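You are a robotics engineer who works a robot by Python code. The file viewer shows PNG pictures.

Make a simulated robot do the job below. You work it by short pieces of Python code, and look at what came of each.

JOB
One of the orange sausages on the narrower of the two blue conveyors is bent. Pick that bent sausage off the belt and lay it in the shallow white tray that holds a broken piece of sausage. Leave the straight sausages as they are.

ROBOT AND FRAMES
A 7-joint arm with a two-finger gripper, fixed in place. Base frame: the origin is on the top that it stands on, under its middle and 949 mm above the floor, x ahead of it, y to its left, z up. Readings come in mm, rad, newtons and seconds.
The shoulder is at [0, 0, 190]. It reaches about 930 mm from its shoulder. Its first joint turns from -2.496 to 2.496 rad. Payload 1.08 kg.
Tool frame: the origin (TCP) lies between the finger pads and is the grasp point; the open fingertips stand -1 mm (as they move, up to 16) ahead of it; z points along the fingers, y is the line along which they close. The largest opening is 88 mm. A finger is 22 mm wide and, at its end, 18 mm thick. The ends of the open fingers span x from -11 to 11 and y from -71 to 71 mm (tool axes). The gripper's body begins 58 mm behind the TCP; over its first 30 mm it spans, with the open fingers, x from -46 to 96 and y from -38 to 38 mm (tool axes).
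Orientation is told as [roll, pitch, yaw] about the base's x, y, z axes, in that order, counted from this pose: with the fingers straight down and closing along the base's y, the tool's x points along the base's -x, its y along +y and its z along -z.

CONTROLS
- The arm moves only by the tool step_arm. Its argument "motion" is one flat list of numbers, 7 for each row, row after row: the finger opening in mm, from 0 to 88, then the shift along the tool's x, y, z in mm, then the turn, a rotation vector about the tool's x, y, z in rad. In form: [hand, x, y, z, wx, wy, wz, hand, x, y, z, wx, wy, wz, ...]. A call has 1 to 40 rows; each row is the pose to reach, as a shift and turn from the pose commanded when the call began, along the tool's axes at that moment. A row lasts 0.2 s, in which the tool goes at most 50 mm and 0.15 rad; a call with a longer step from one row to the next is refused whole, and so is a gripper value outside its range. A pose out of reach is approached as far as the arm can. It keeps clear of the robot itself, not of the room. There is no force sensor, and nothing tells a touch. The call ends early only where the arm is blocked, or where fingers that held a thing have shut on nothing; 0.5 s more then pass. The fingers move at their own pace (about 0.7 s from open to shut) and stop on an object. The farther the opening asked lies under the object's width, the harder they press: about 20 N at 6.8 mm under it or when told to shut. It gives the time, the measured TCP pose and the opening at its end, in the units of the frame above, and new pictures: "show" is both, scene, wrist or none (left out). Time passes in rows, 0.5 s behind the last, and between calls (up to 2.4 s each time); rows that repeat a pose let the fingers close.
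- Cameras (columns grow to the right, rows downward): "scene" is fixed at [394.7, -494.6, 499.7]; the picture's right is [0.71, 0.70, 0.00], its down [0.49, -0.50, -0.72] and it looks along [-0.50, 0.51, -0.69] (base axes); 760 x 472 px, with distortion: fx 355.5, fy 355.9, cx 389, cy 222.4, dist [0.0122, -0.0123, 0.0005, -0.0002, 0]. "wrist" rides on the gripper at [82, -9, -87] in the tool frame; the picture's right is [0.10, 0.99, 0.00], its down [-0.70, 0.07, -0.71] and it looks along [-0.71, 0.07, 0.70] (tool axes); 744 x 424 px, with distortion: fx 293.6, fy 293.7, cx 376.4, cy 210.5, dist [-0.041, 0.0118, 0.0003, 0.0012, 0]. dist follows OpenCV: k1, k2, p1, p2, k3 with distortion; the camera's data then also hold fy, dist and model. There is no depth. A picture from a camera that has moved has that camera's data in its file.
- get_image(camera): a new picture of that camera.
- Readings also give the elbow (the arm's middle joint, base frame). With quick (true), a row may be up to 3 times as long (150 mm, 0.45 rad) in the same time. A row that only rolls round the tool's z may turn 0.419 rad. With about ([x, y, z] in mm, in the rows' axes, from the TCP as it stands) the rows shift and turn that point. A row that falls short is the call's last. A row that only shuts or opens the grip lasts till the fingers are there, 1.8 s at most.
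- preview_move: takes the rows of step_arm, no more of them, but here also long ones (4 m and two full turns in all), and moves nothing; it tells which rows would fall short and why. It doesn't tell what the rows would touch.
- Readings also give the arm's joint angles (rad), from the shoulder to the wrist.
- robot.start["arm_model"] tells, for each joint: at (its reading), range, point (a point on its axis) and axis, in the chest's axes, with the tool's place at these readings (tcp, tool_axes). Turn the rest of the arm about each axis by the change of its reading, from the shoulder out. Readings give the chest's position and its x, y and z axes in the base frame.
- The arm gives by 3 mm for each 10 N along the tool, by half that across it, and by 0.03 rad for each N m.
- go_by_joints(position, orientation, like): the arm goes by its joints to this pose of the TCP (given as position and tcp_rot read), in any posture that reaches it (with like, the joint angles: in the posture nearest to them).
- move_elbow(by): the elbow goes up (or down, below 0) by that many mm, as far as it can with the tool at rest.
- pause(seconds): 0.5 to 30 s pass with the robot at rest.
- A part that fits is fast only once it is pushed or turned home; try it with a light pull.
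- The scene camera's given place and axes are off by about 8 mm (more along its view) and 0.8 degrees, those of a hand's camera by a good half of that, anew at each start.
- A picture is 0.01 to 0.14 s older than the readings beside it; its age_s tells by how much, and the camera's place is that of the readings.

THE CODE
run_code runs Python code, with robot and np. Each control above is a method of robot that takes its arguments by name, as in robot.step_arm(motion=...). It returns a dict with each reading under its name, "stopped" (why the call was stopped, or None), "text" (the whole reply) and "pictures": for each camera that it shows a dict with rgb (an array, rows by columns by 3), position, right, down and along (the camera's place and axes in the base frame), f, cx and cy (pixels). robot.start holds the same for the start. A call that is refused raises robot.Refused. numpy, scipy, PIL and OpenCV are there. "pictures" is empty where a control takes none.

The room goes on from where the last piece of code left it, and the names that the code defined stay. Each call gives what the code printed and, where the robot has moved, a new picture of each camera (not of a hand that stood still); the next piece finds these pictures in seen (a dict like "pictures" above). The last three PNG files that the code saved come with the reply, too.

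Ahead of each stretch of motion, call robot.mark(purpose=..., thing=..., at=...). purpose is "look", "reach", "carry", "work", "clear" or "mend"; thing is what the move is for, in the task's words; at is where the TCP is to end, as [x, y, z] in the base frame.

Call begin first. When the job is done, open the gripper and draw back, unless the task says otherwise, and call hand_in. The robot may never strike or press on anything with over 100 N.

Request:
begin()

```text
The code runs in /workdir/runs/start0.
time: 0.0
position: [234.2, 300.1, 237.2]
tcp_rot: [-0.001, -0.001, -0.002]
grip_width: 88.1
joint angles: [-0.915, 0.14, 0.01, 0.449, -0.026, 0.309, 0.922]
elbow: [151.5, 191.5, 578.9]
chest position: [-0.5, 0.2, 274.4]
chest axes: [[1.0, 0.0, 0.0], [0.0, 1.0, 0.0], [0.0, 0.0, 1.0]]
at 0 s; pictures: scene, wrist
```

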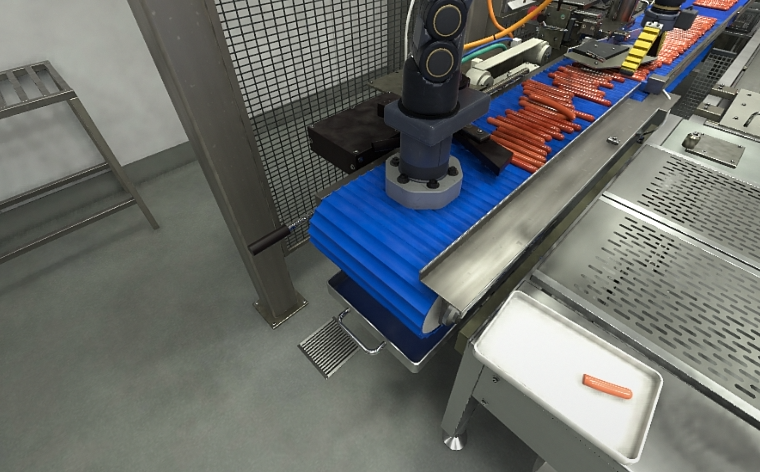

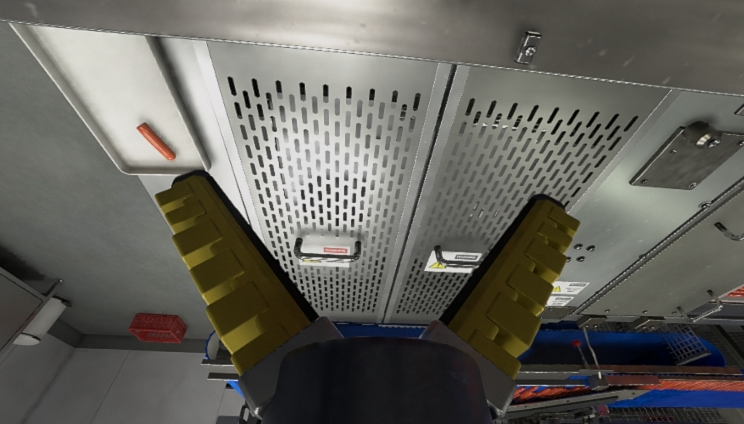

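```python
from PIL import Image
import cv2
s=robot.start
print({k:v for k,v in s.items() if k!='pictures'})
for c,p in s['pictures'].items():
    print(c,{k:v for k,v in p.items() if k!='rgb'})
im=Image.fromarray(s['pictures']['scene']['rgb'])
im.save('s0.png')
im.crop((460,30,700,190)).resize((1440,960),Image.LANCZOS).save('a.png')
im.resize((1520,944),Image.LANCZOS).save('b.png')
```

```text
{'stopped': None, 'text': 'time: 0.0\nposition: [234.2, 300.1, 237.2]\ntcp_rot: [-0.001, -0.001, -0.002]\ngrip_width: 88.1\njoint angles: [-0.915, 0.14, 0.01, 0.449, -0.026, 0.309, 0.922]\nelbow: [151.5, 191.5, 578.9]\nchest position: [-0.5, 0.2, 274.4]\nchest axes: [[1.0, 0.0, 0.0], [0.0, 1.0, 0.0], [0.0, 0.0, 1.0]]', 'time': 0.0, 'position': [234.2, 300.1, 237.2], 'tcp_rot': [-0.001, -0.001, -0.002], 'grip_width': 88.1, 'joint angles': [-0.915, 0.14, 0.01, 0.449, -0.026, 0.309, 0.922], 'elbow': [151.5, 191.5, 578.9], 'chest position': [-0.5, 0.2, 274.4], 'chest axes': [[1.0, 0.0, 0.0], [0.0, 1.0, 0.0], [0.0, 0.0, 1.0]], 'arm_model': {'at': [-0.91543, 0.14032, 0.01134, 0.4482, -0.02601, 0.30892, 0.92171], 'range': [[-2.46091, 2.46091], [-0.41888, 0.64577], [-0.62832, 0.62832], [-0.29671, 0.64577], [-2.86234, 2.86234], [-0.68068, 0.68068], [-3.00197, 3.00197]], 'point': [[0.0, 0.0, -85.0], [14.2, 18.5, 109.4], [42.7, 54.5, 211.7], [152.1, 191.1, 302.2], [179.2, 226.8, 268.6], [235.1, 300.5, 137.4], [235.2, 300.5, 77.4]], 'axis': [[0.0, 0.0, -1.0], [-2.3784, 1.8284, 0.0], [1.1125, 1.4471, -0.8174], [-3.1479, 2.4666, 0.0826], [0.4837, 0.6374, -0.5998], [-2.3899, 1.8134, -0.0004], [0.0005, 0.0004, -1.0]], 'slides': [False, False, False, False, False, False, False], 'tcp': [235.2, 300.6, -37.5], 'tool_axes': [[-1.0, 0.0, -0.0005], [0.0, 1.0, 0.0004], [0.0005, 0.0004, -1.0]]}}
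scene {'position': array([ 394.7, -494.6,  499.7]), 'right': array([0.7143, 0.6999, 0.    ]), 'down': array([ 0.4854, -0.4954, -0.7204]), 'along': array([-0.5042,  0.5145, -0.6936]), 'f': 355.5, 'cx': 389.0, 'cy': 222.4, 'fy': 355.9, 'dist': array([ 0.0122, -0.0123,  0.0005, -0.0002,  0.    ]), 'model': 'radial', 'age_s': 0.069}
wrist {'position': array([152.4, 292. , 325.1]), 'right': array([-1.032e-01,  9.947e-01,  1.000e-04]), 'down': array([0.7007, 0.0726, 0.7098]), 'along': array([ 0.706 ,  0.0733, -0.7044]), 'f': 293.6, 'cx': 376.4, 'cy': 210.5, 'fy': 293.7, 'dist': array([-0.041 ,  0.0118,  0.0003,  0.0012,  0.    ]), 'model': 'radial', 'age_s': 0.022}
at 0 s; pictures: s0.png, a.png, b.png
```

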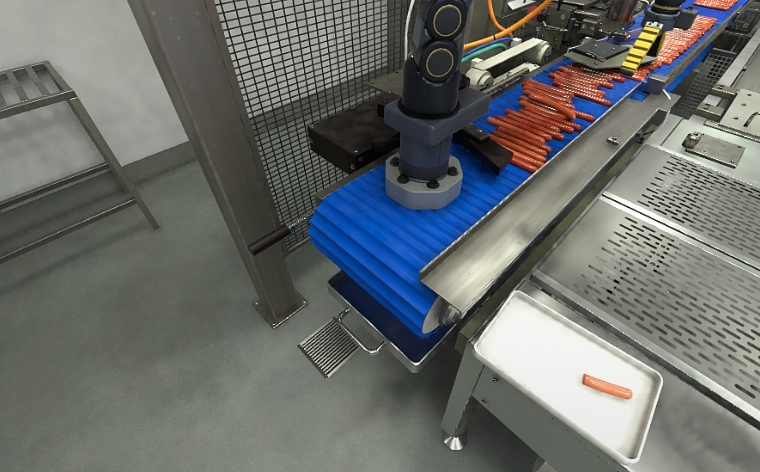

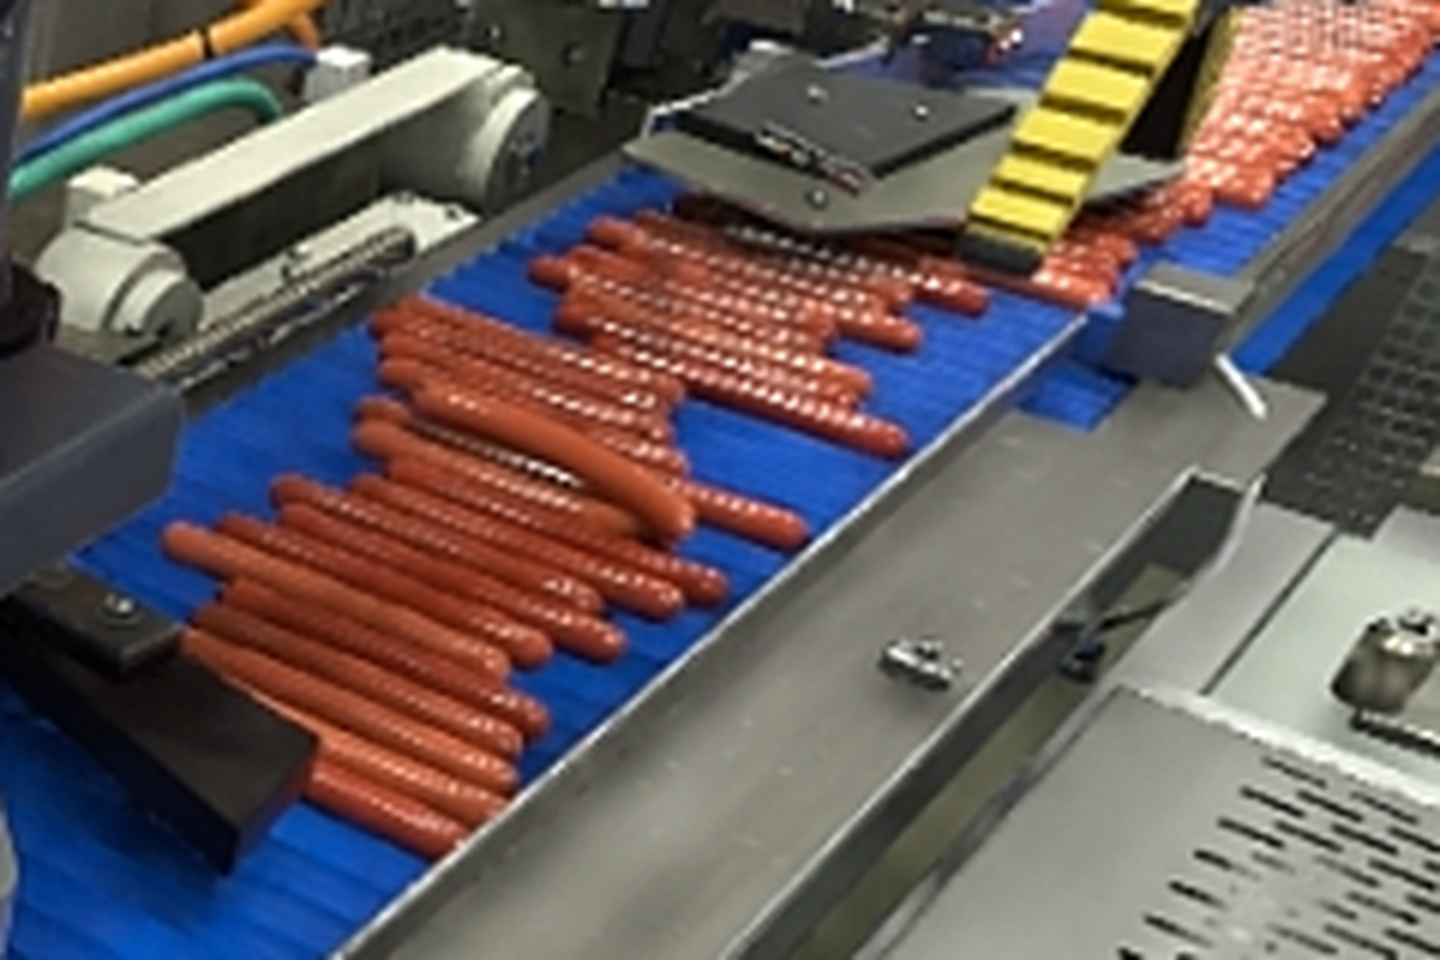

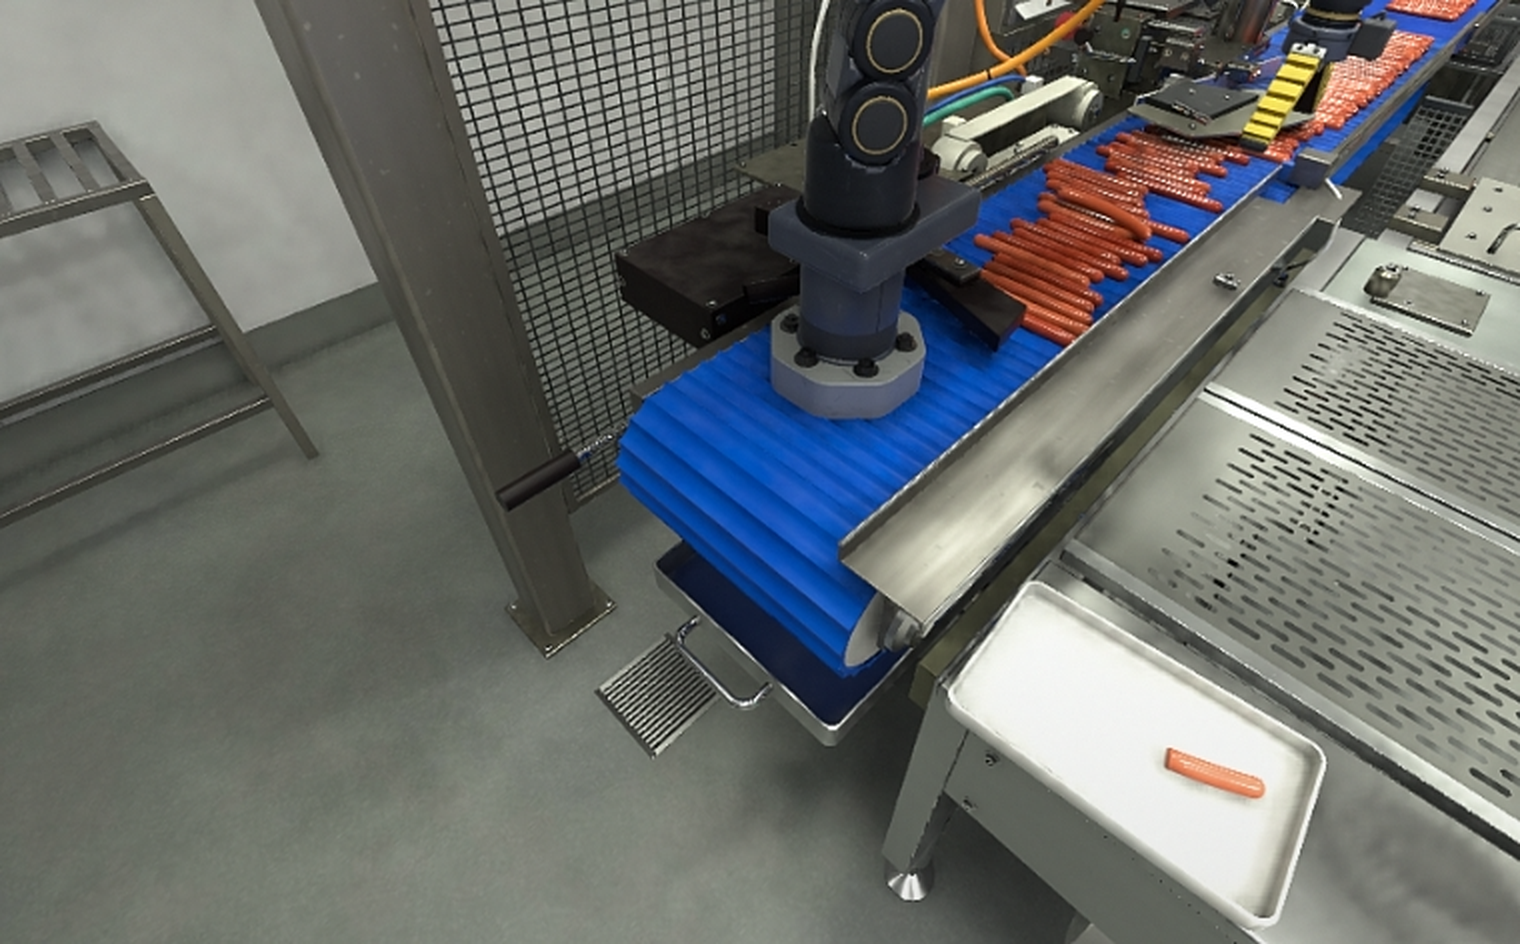

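```python
from scipy.spatial.transform import Rotation as Rot
def KD(p): return np.array([[p['f'],0,p['cx']],[0,p['fy'],p['cy']],[0,0,1.]]),np.array(p['dist'],float)
def ray(p,u,v):
    K,D=KD(p)
    x,y=cv2.undistortPoints(np.array([[[u,v]]],float),K,D)[0,0]
    d=x*np.array(p['right'])+y*np.array(p['down'])+np.array(p['along'])
    return np.array(p['position'],float),d/np.linalg.norm(d)
def onz(p,u,v,z):
    o,d=ray(p,u,v); return o+d*(z-o[2])/d[2]
def proj(p,P):
    K,D=KD(p)
    R=np.array([p['right'],p['down'],p['along']])
    q=(np.atleast_2d(P)-p['position'])@R.T
    return cv2.projectPoints(q.astype(float),np.zeros(3),np.zeros(3),K,D)[0][:,0]
def tri(*rs):
    A=np.zeros((3,3));b=np.zeros(3)
    for o,d in rs:
        M=np.eye(3)-np.outer(d,d);A+=M;b+=M@o
    X=np.linalg.solve(A,b)
    return X.round(1),[round(float(np.linalg.norm(np.cross(X-o,d))),1) for o,d in rs]
np.set_printoptions(suppress=True,precision=3)
S0=s['pictures']['scene'];W0=s['pictures']['wrist']
for z in (10,20,30):
    print(z,[onz(S0,460+u/6,30+v/6,z).round(0) for u,v in [(420,398),(490,413),(560,442),(630,482),(680,522)]])
print('piece',tri(ray(S0,584,379),ray(W0,141,127)),tri(ray(S0,631,395),ray(W0,173,158)))
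print('bolt',tri(ray(S0,613,140),ray(W0,529,46)))
print('knob',tri(ray(S0,693,137),ray(W0,704,135)))
for u,v in [(517,291),(473,351),(636,464),(663,376)]:
    print([onz(S0,u,v,z).round(0) for z in (-50,-100)])
w=Image.fromarray(W0['rgb'])
w.crop((0,0,300,220)).resize((1350,990),Image.LANCZOS).save('a.png')
im.crop((450,270,690,472)).resize((1200,1010),Image.LANCZOS).save('b.png')
w.resize((1488,848),Image.LANCZOS).save('c.png')
```

```text
10 [array([-44., 584.,  10.]), array([ -9., 593.,  10.]), array([ 32., 587.,  10.]), array([ 76., 570.,  10.]), array([111., 548.,  10.])]
20 [array([-35., 562.,  20.]), array([ -1., 571.,  20.]), array([ 39., 565.,  20.]), array([ 83., 549.,  20.]), array([117., 527.,  20.])]
30 [array([-26., 540.,  30.]), array([  7., 549.,  30.]), array([ 46., 543.,  30.]), array([ 89., 527.,  30.]), array([123., 505.,  30.])]
piece (array([ 447.6,  -81.9, -119.5]), [8.6, 8.6]) (array([ 513.6,  -53.2, -122.1]), [10.3, 10.3])
bolt (array([233.6, 449. ,  27.1]), [14.4, 14.4])
knob (array([ 368.3,  901. , -108.6]), [21.9, 21.9])
[array([293., -51., -50.]), array([ 284.,  -11., -100.])]
[array([ 302., -206.,  -50.]), array([ 294., -179., -100.])]
[array([ 544., -185.,  -50.]), array([ 557., -157., -100.])]
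[array([534., -35., -50.]), array([ 547.,    7., -100.])]
at 0 s; pictures: a.png, b.png, c.png
```

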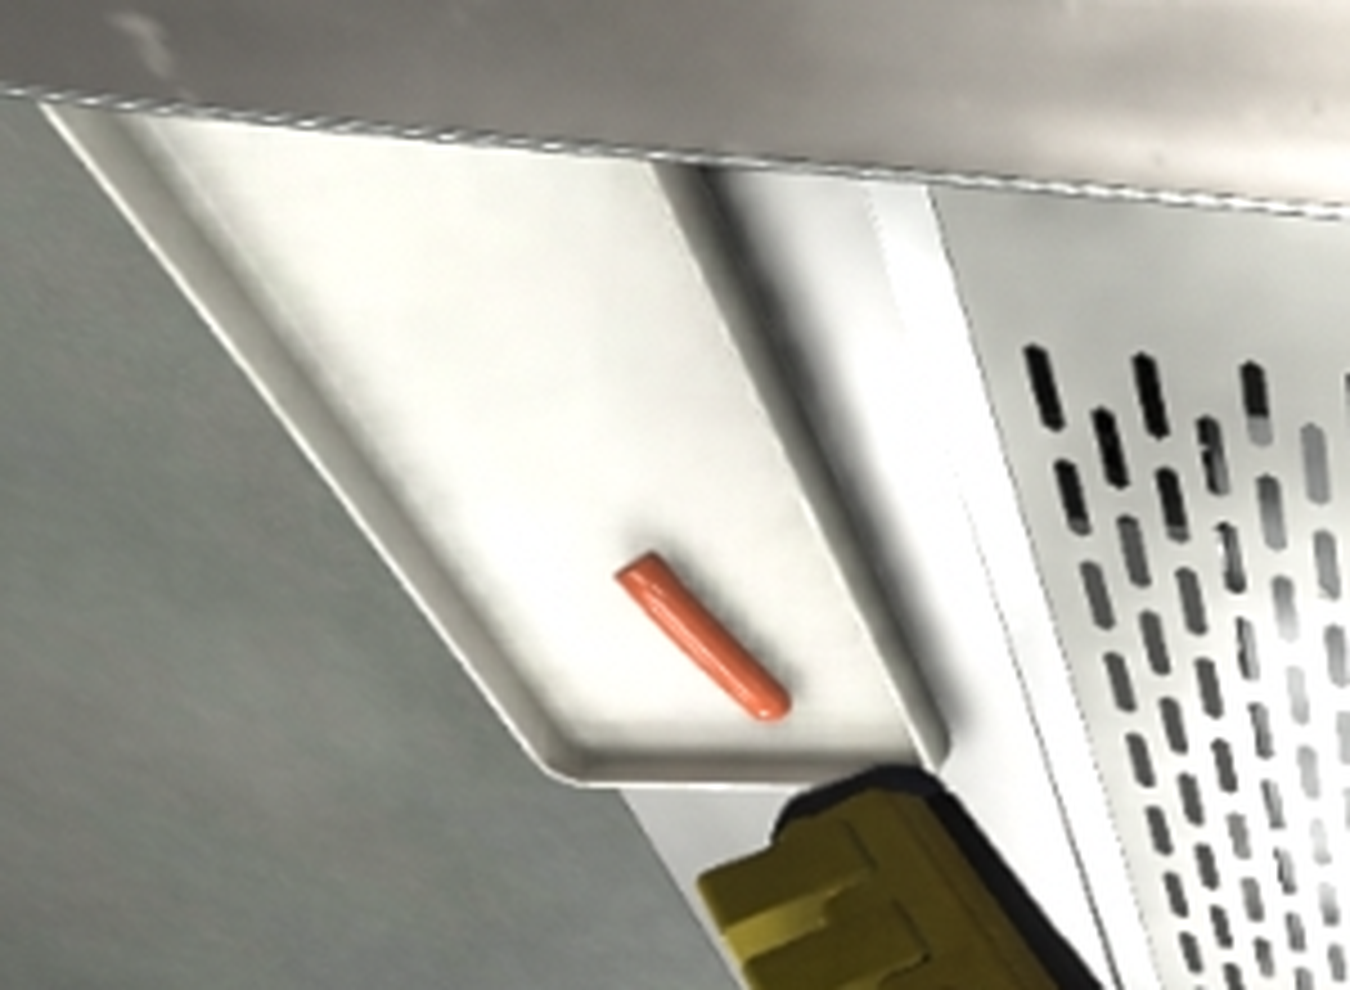

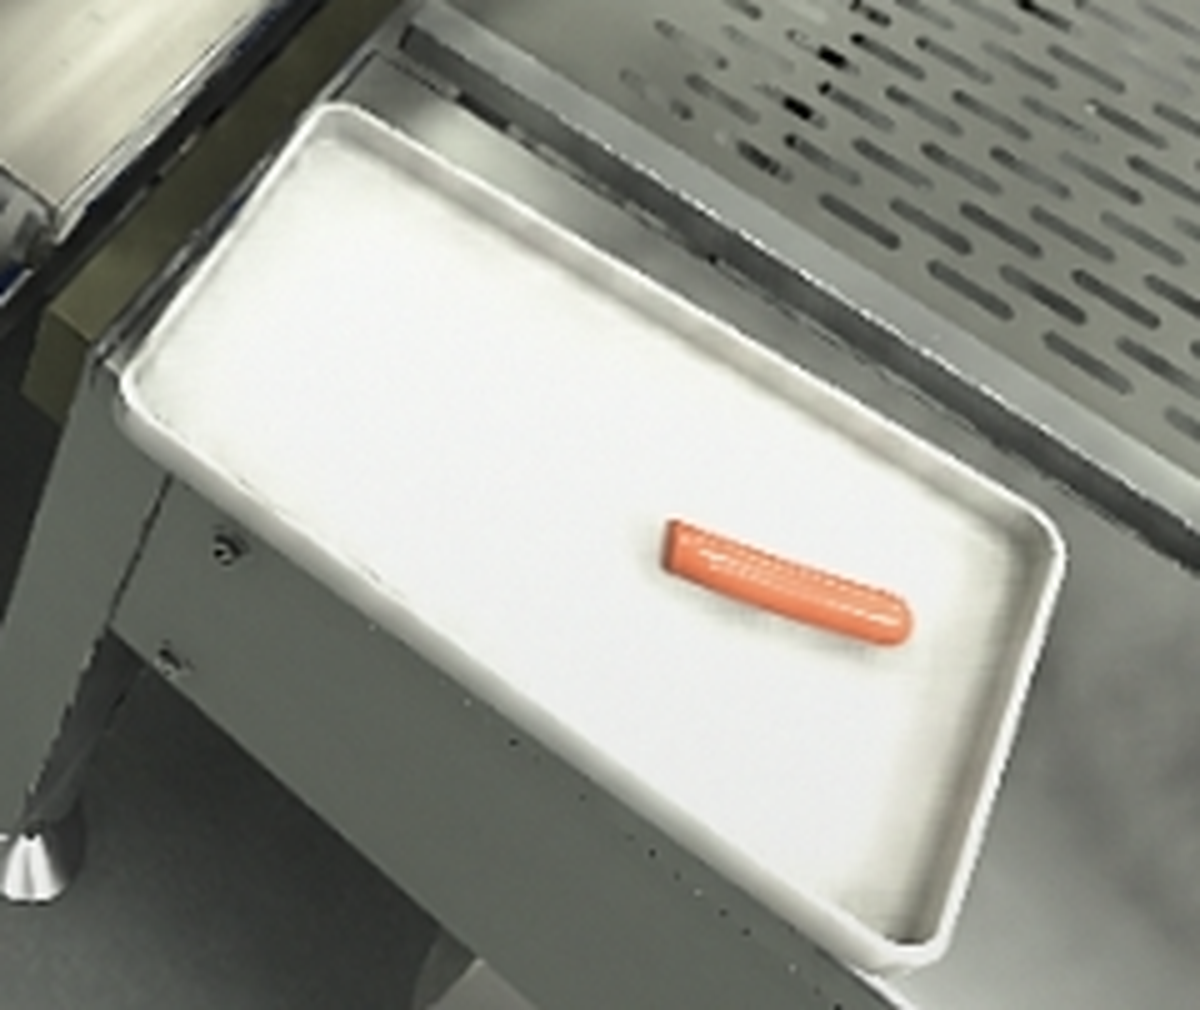

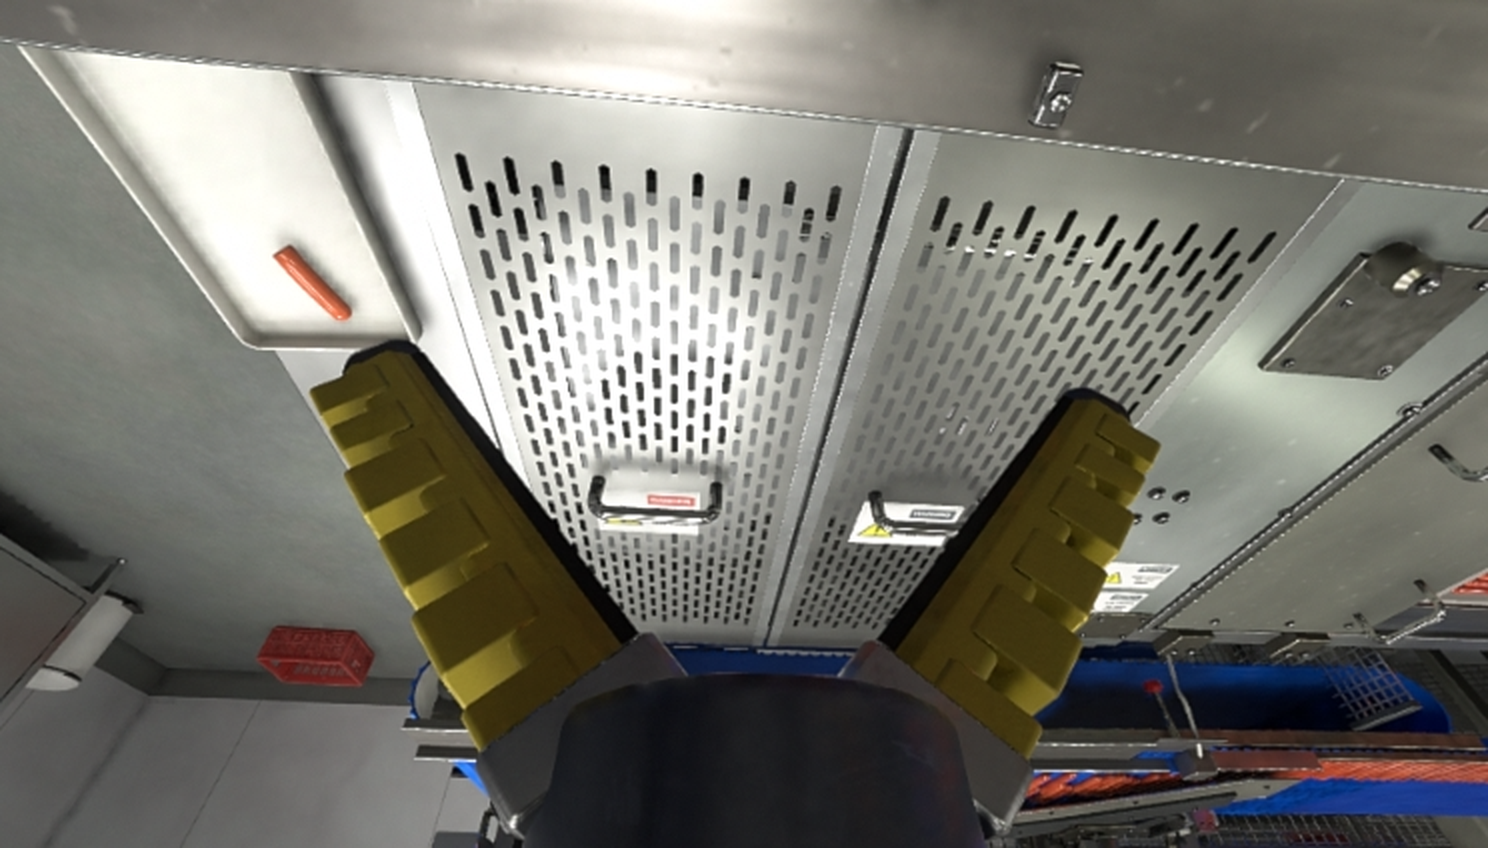

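```python
print(proj(S0,[[234.2,256,238],[234.2,240,238],[0,0,0],[0,0,30],[0,0,190]]))
R0=np.diag([-1.,1,-1])
def Rof(rpy): return Rot.from_euler('xyz',rpy).as_matrix()@R0
cmd={'p':np.array(s['position']),'R':Rof(s['tcp_rot']),'g':88.}
def rows_for(poses):
    out=[]
    for p,R,g in poses:
        out+= [float(g)]+list(cmd['R'].T@(np.array(p)-cmd['p']))+list(Rot.from_matrix(cmd['R'].T@R).as_rotvec())
    return [float(x) for x in out]
def line(p,rpy,g,n):
    R=Rof(rpy);rv=Rot.from_matrix(cmd['R'].T@R).as_rotvec();out=[]
    for i in range(1,n+1):
        t=i/n;a=t*t*(3-2*t)
        out.append((cmd['p']+a*(np.array(p)-cmd['p']),cmd['R']@Rot.from_rotvec(a*rv).as_matrix(),g))
    return out
def run(poses,show='both'):
    r=robot.step_arm(motion=rows_for(poses),show=show)
    cmd.update(p=np.array(poses[-1][0],float),R=poses[-1][1],g=poses[-1][2])
    print(r['text']);print('stopped',r['stopped']);return r
print(robot.preview_move(motion=rows_for([([30,530,150],Rof([0,0,-.22]),45),([45,540,30],Rof([0,0,-.22]),45),([45,540,130],Rof([0,0,-.22]),45),([300,330,150],Rof([0,0,-.22]),45),([370,-90,100],Rof([0,0,-.22]),45),([370,-90,-120],Rof([0,0,-.22]),45)]))['text'])
im.crop((360,80,520,230)).resize((1120,1050),Image.LANCZOS).save('a.png')
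im.crop((560,0,720,120)).resize((1280,960),Image.LANCZOS).save('b.png')
```

```text
[[614.579  78.834]
 [611.257  81.394]
 [417.543 188.314]
 [418.306 177.531]
 [423.192 108.621]]
every row is in reach
at 0 s; pictures: scene, wrist, a.png, b.png
```

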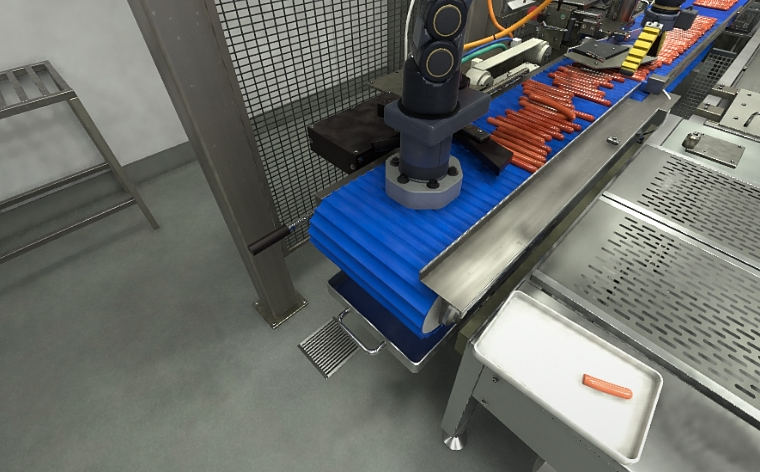

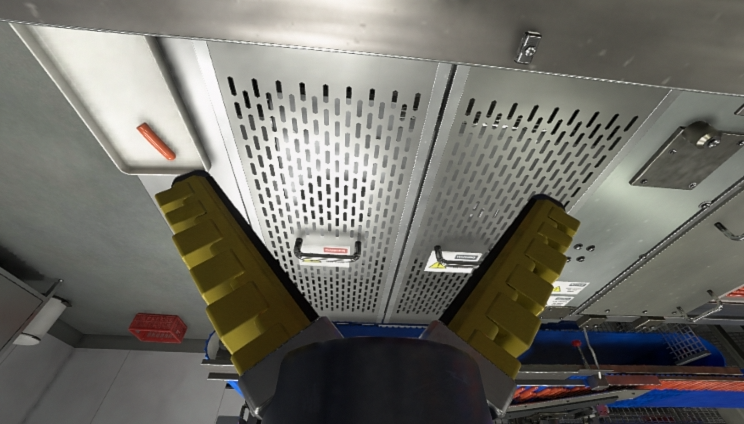

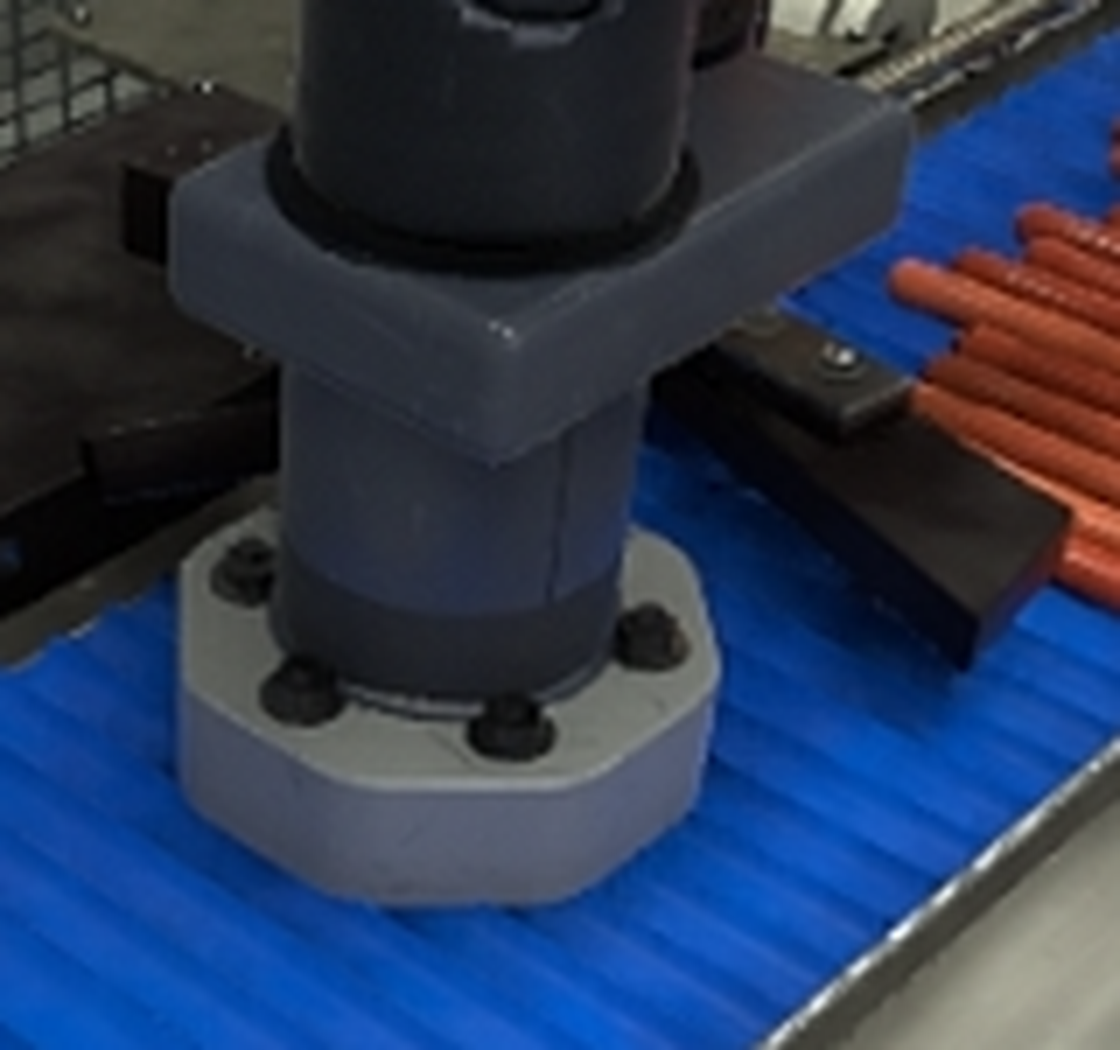

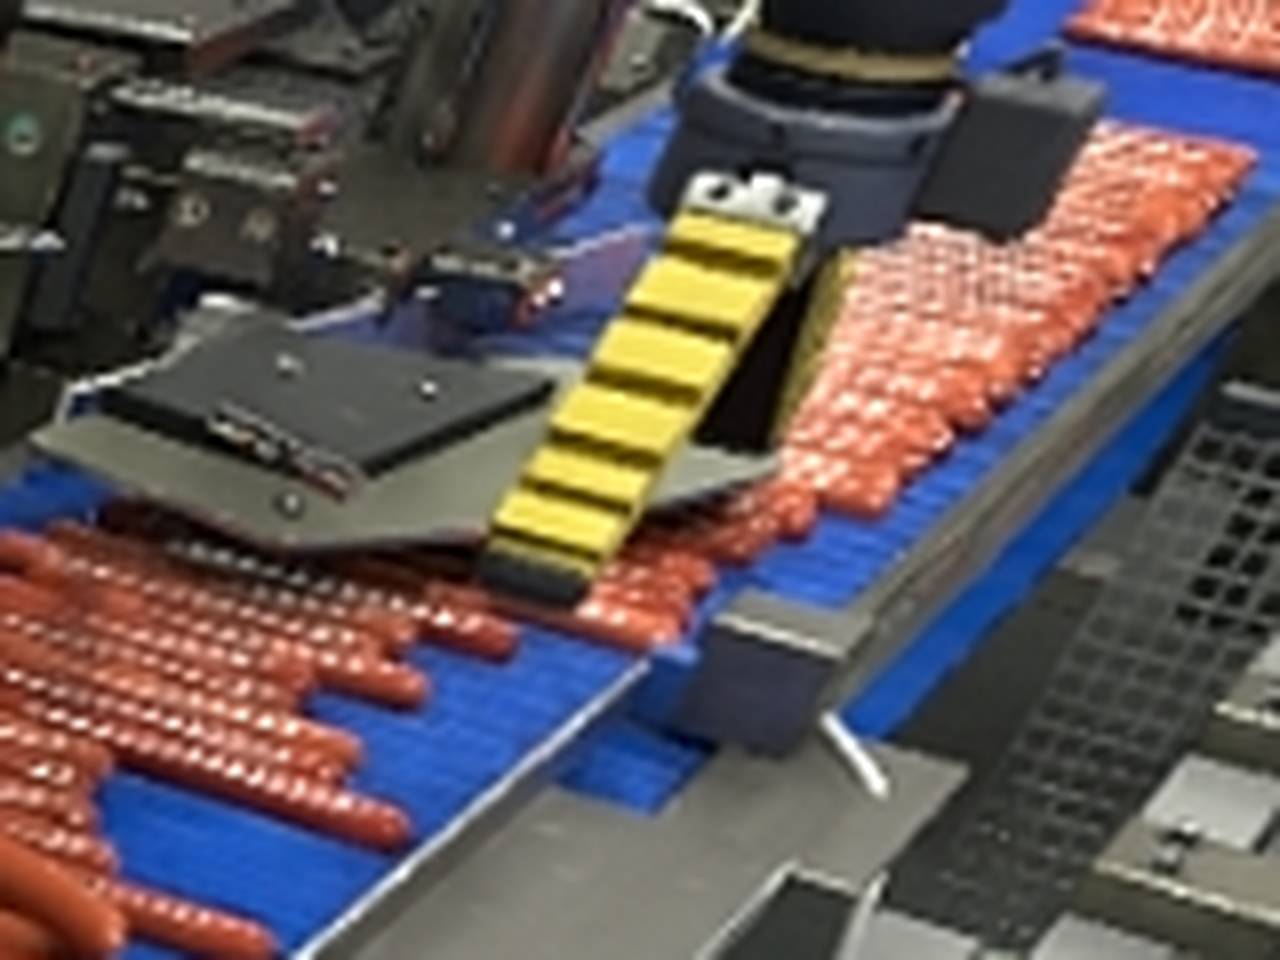

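```python
print([onz(S0,460+u/6-10,30+v/6+4,28).round(0) for u,v in [(420,398),(490,413),(560,442),(630,482),(680,522)]])
robot.mark(purpose='reach',thing='bent sausage',at=[35,500,30])
r1=run(line([15,498,140],[0,0,-.2],50,12))
W1=r1['pictures']['wrist'];S1=r1['pictures']['scene']
Image.fromarray(W1['rgb']).resize((1488,848),Image.LANCZOS).save('a.png')
```

```text
[array([-36., 499.,  28.]), array([ -3., 508.,  28.]), array([ 36., 504.,  28.]), array([ 79., 489.,  28.]), array([112., 469.,  28.])]
time: 2.8
position: [16.4, 498.6, 138.6]
tcp_rot: [0.002, 0.004, -0.193]
grip_width: 51.7
joint angles: [-1.246, 0.319, -0.246, 0.276, 0.323, 0.349, 1.688]
elbow: [1.4, 348.2, 464.3]
joints allow a turn about the tool's z of: [1.222, -1.571]
chest position: [-0.5, 0.2, 274.4]
chest axes: [[1.0, 0.0, 0.0], [0.0, 1.0, 0.0], [0.0, 0.0, 1.0]]
stopped None
at 3 s; pictures: scene, wrist, a.png
```

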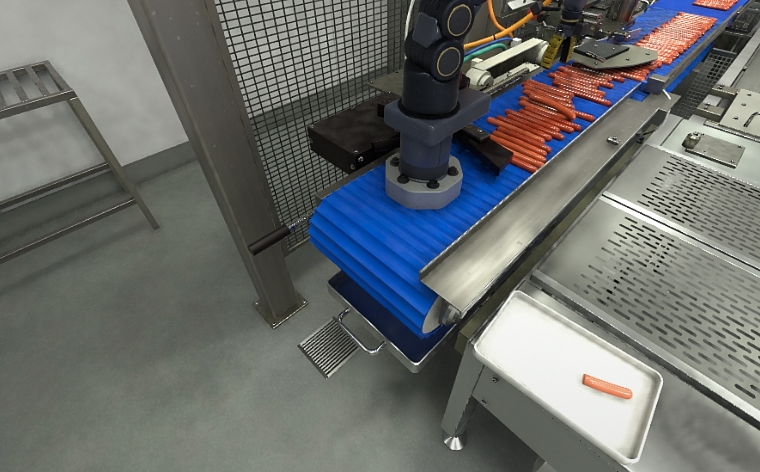

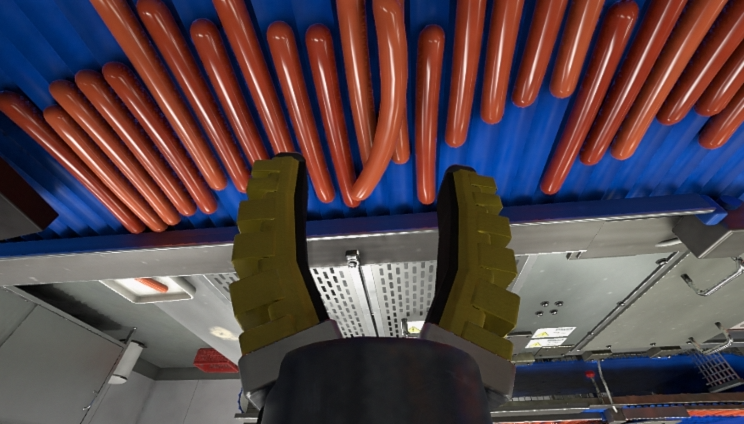

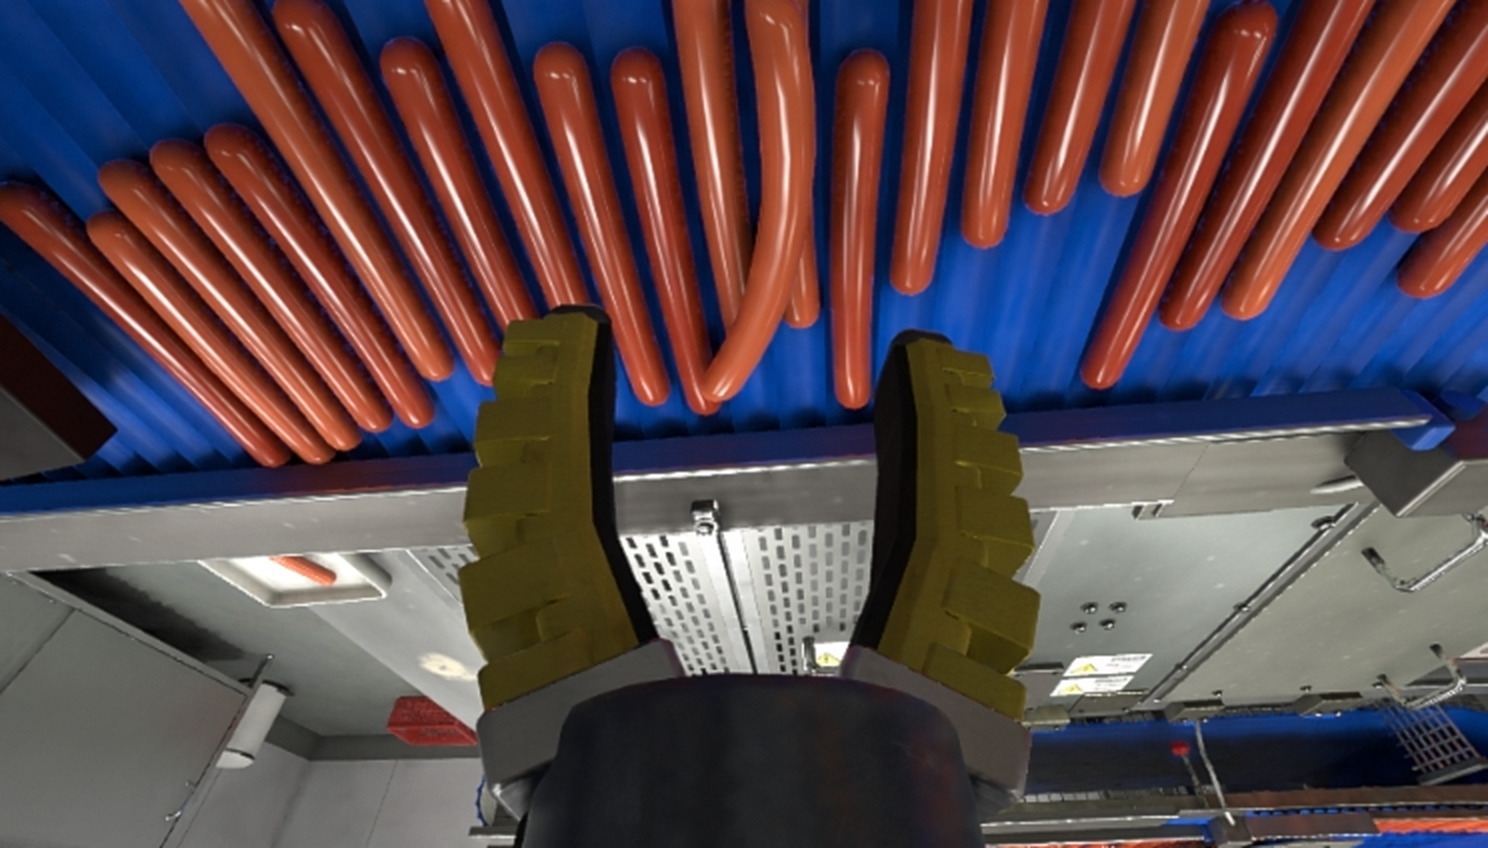

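```python
from PIL import ImageDraw
def crop(p,box,k,name,step=10):
    I=Image.fromarray(p['rgb']).crop(box).resize(((box[2]-box[0])*k,(box[3]-box[1])*k),Image.BICUBIC)
    d=ImageDraw.Draw(I)
    for u in range((box[0]//step+1)*step,box[2],step):
        x=(u-box[0]+.5)*k;d.line([(x,0),(x,8)],fill='yellow');d.text((x+2,8),str(u),fill='yellow')
        for v in range((box[1]//step+1)*step,box[3],step):
            y=(v-box[1]+.5)*k;d.ellipse([x-1,y-1,x+1,y+1],fill='lime')
    for v in range((box[1]//step+1)*step,box[3],step):
        y=(v-box[1]+.5)*k;d.line([(0,y),(8,y)],fill='yellow');d.text((10,y-5),str(v),fill='yellow')
    I.save(name)
crop(W1,(270,0,510,220),5,'a.png',20)
crop(S1,(500,70,620,150),12,'b.png')
crop(S1,(510,0,610,80),12,'c.png')
print({k:v for k,v in W1.items() if k!='rgb'})
for z in (20,28,35):
    print(z,[onz(W1,u/2,v/2,z).round(0) for u,v in [(775,15),(787,100),(785,200),(765,290),(718,385)]])
print([onz(W1,u/2,v/2,8).round(0) for u,v in [(862,50),(852,408),(636,47),(706,415),(558,42),(655,405),(802,328),(908,294),(982,247),(1045,213)]])
```

```text
{'position': array([-65.7, 505.4, 226.9]), 'right': array([ 0.093,  0.996, -0.001]), 'down': array([ 0.706, -0.065,  0.706]), 'along': array([ 0.703, -0.066, -0.709]), 'f': 293.6, 'cx': 376.4, 'cy': 210.5, 'fy': 293.7, 'dist': array([-0.041,  0.012,  0.   ,  0.001,  0.   ]), 'model': 'radial', 'age_s': 0.018}
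20 [array([-30., 508.,  20.]), array([ -6., 511.,  20.]), array([ 28., 508.,  20.]), array([ 65., 498.,  20.]), array([114., 472.,  20.])]
28 [array([-31., 508.,  28.]), array([ -8., 511.,  28.]), array([ 24., 508.,  28.]), array([ 60., 498.,  28.]), array([107., 473.,  28.])]
35 [array([-32., 508.,  35.]), array([-10., 510.,  35.]), array([ 21., 508.,  35.]), array([ 55., 499.,  35.]), array([101., 475.,  35.])]
[array([-15., 536.,   8.]), array([147., 537.,   8.]), array([-23., 463.,   8.]), array([145., 461.,   8.]), array([-27., 438.,   8.]), array([135., 436.,   8.]), array([ 94., 513.,   8.]), array([ 80., 559.,   8.]), array([ 60., 588.,   8.]), array([ 47., 610.,   8.])]
at 3 s; pictures: a.png, b.png, c.png
```

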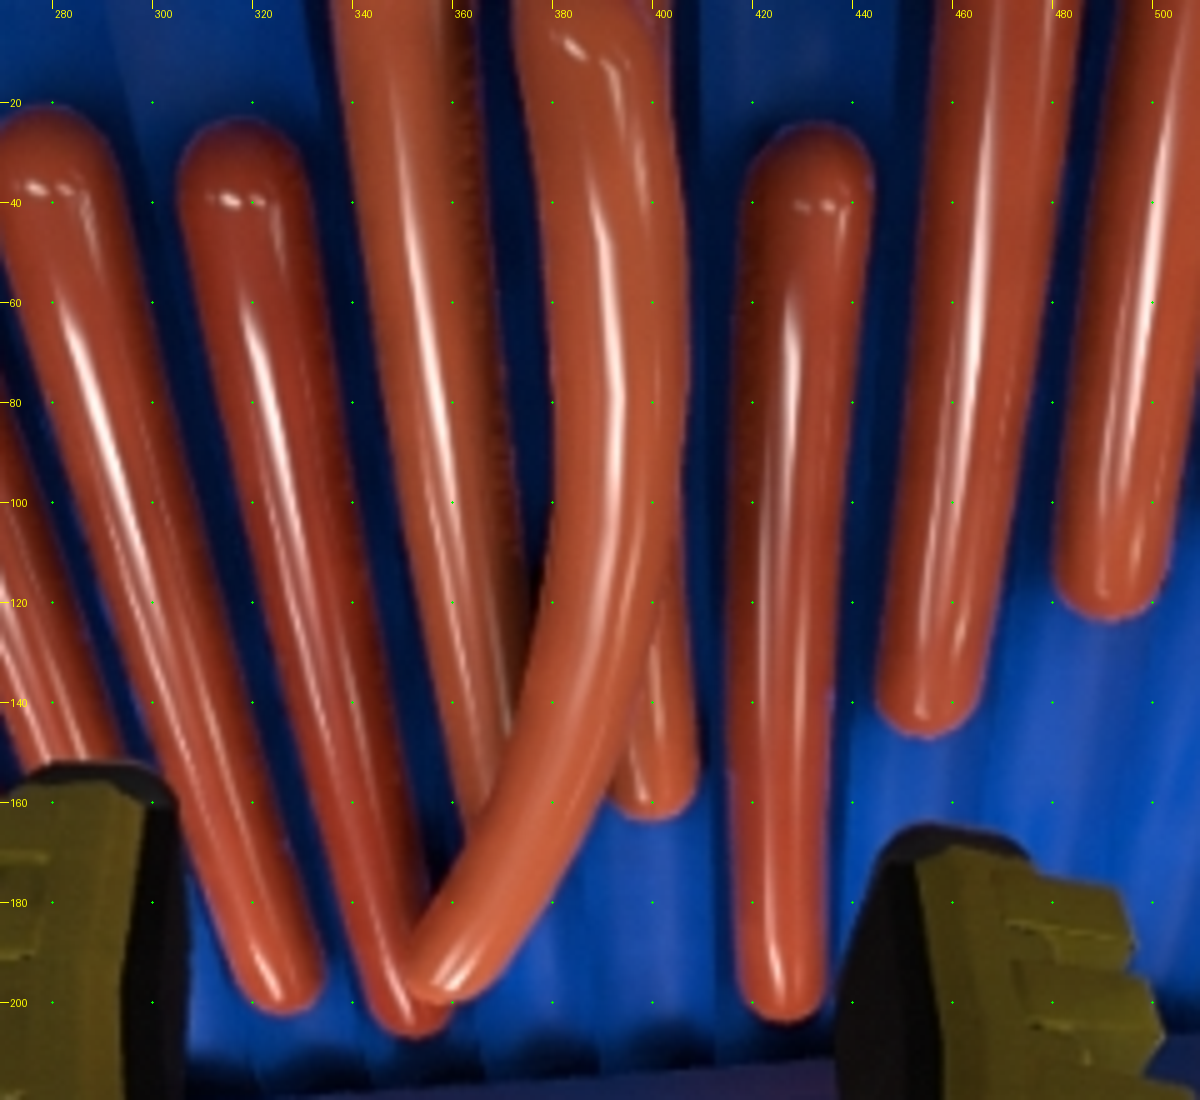

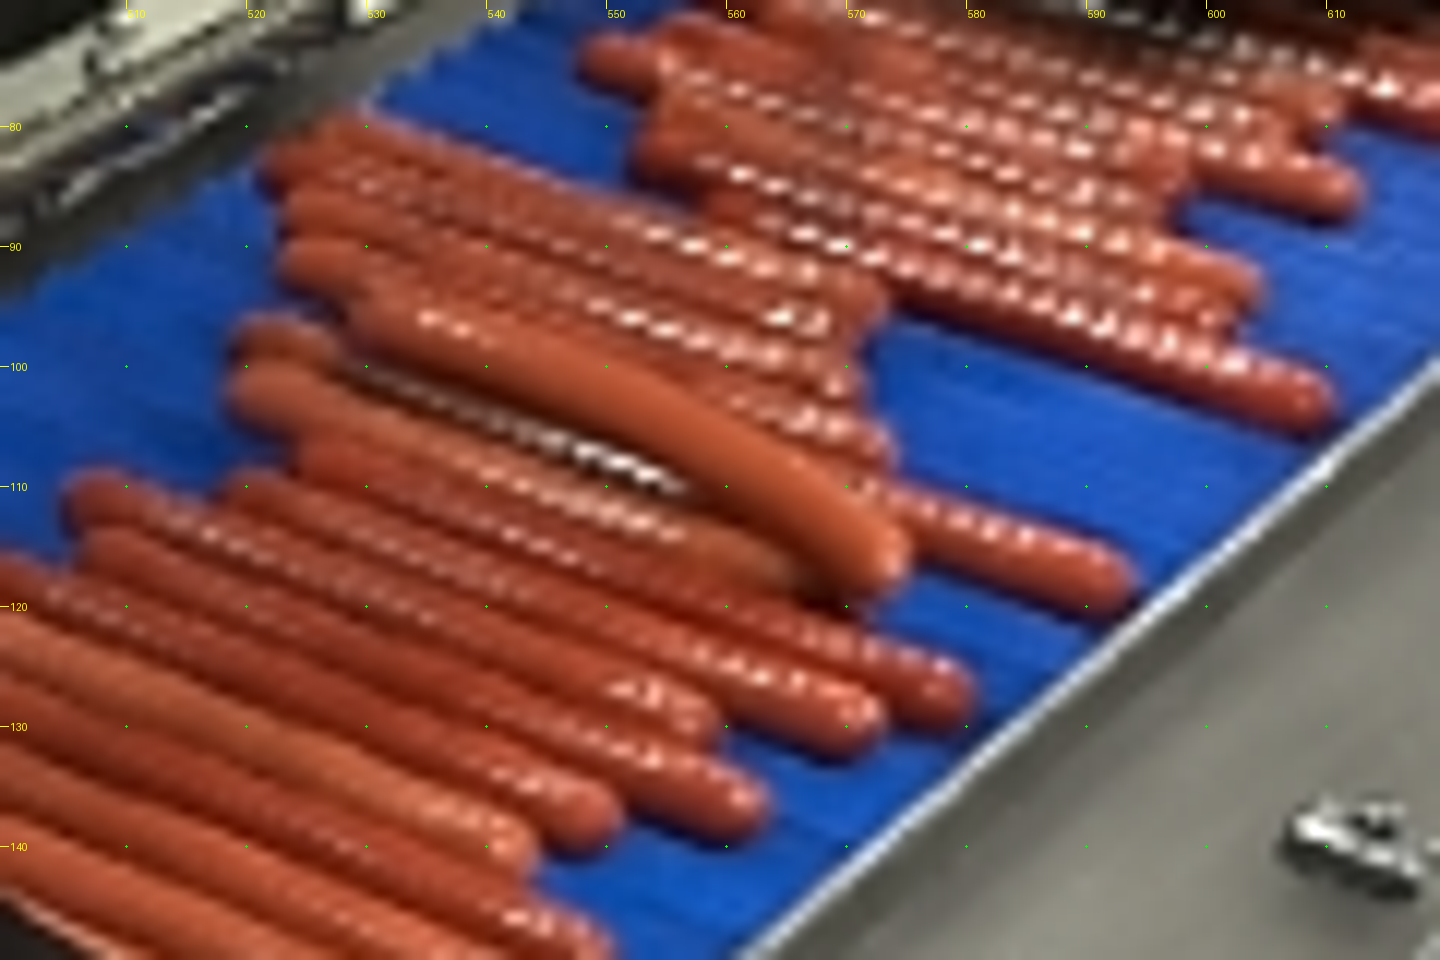

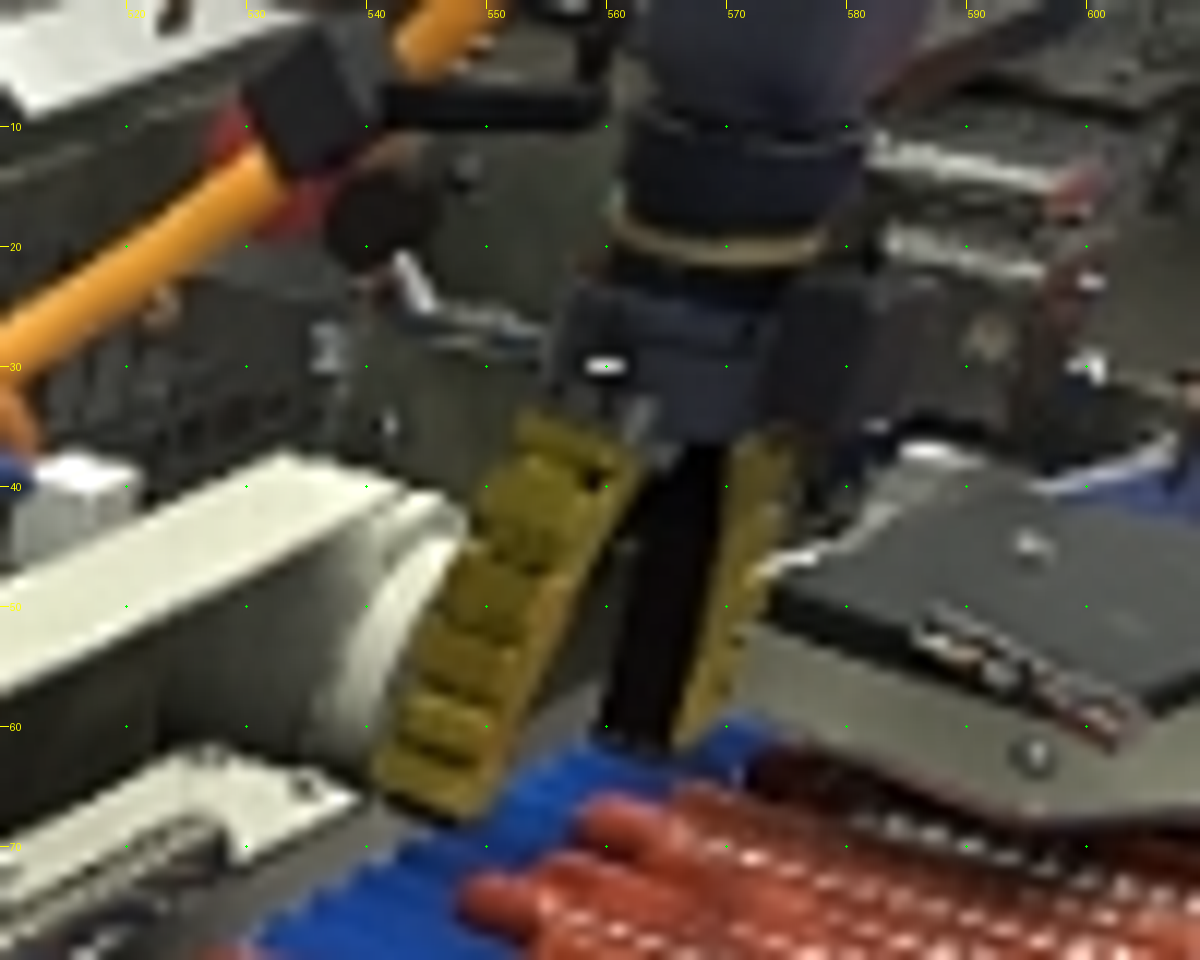

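```python
crop(W0,(420,10,744,300),4,'a.png',20)
crop(W1,(300,220,744,400),4,'b.png',20)
crop(S0,(570,90,760,290),6,'c.png',20)
```

```text
at 3 s; pictures: a.png, b.png, c.png
```

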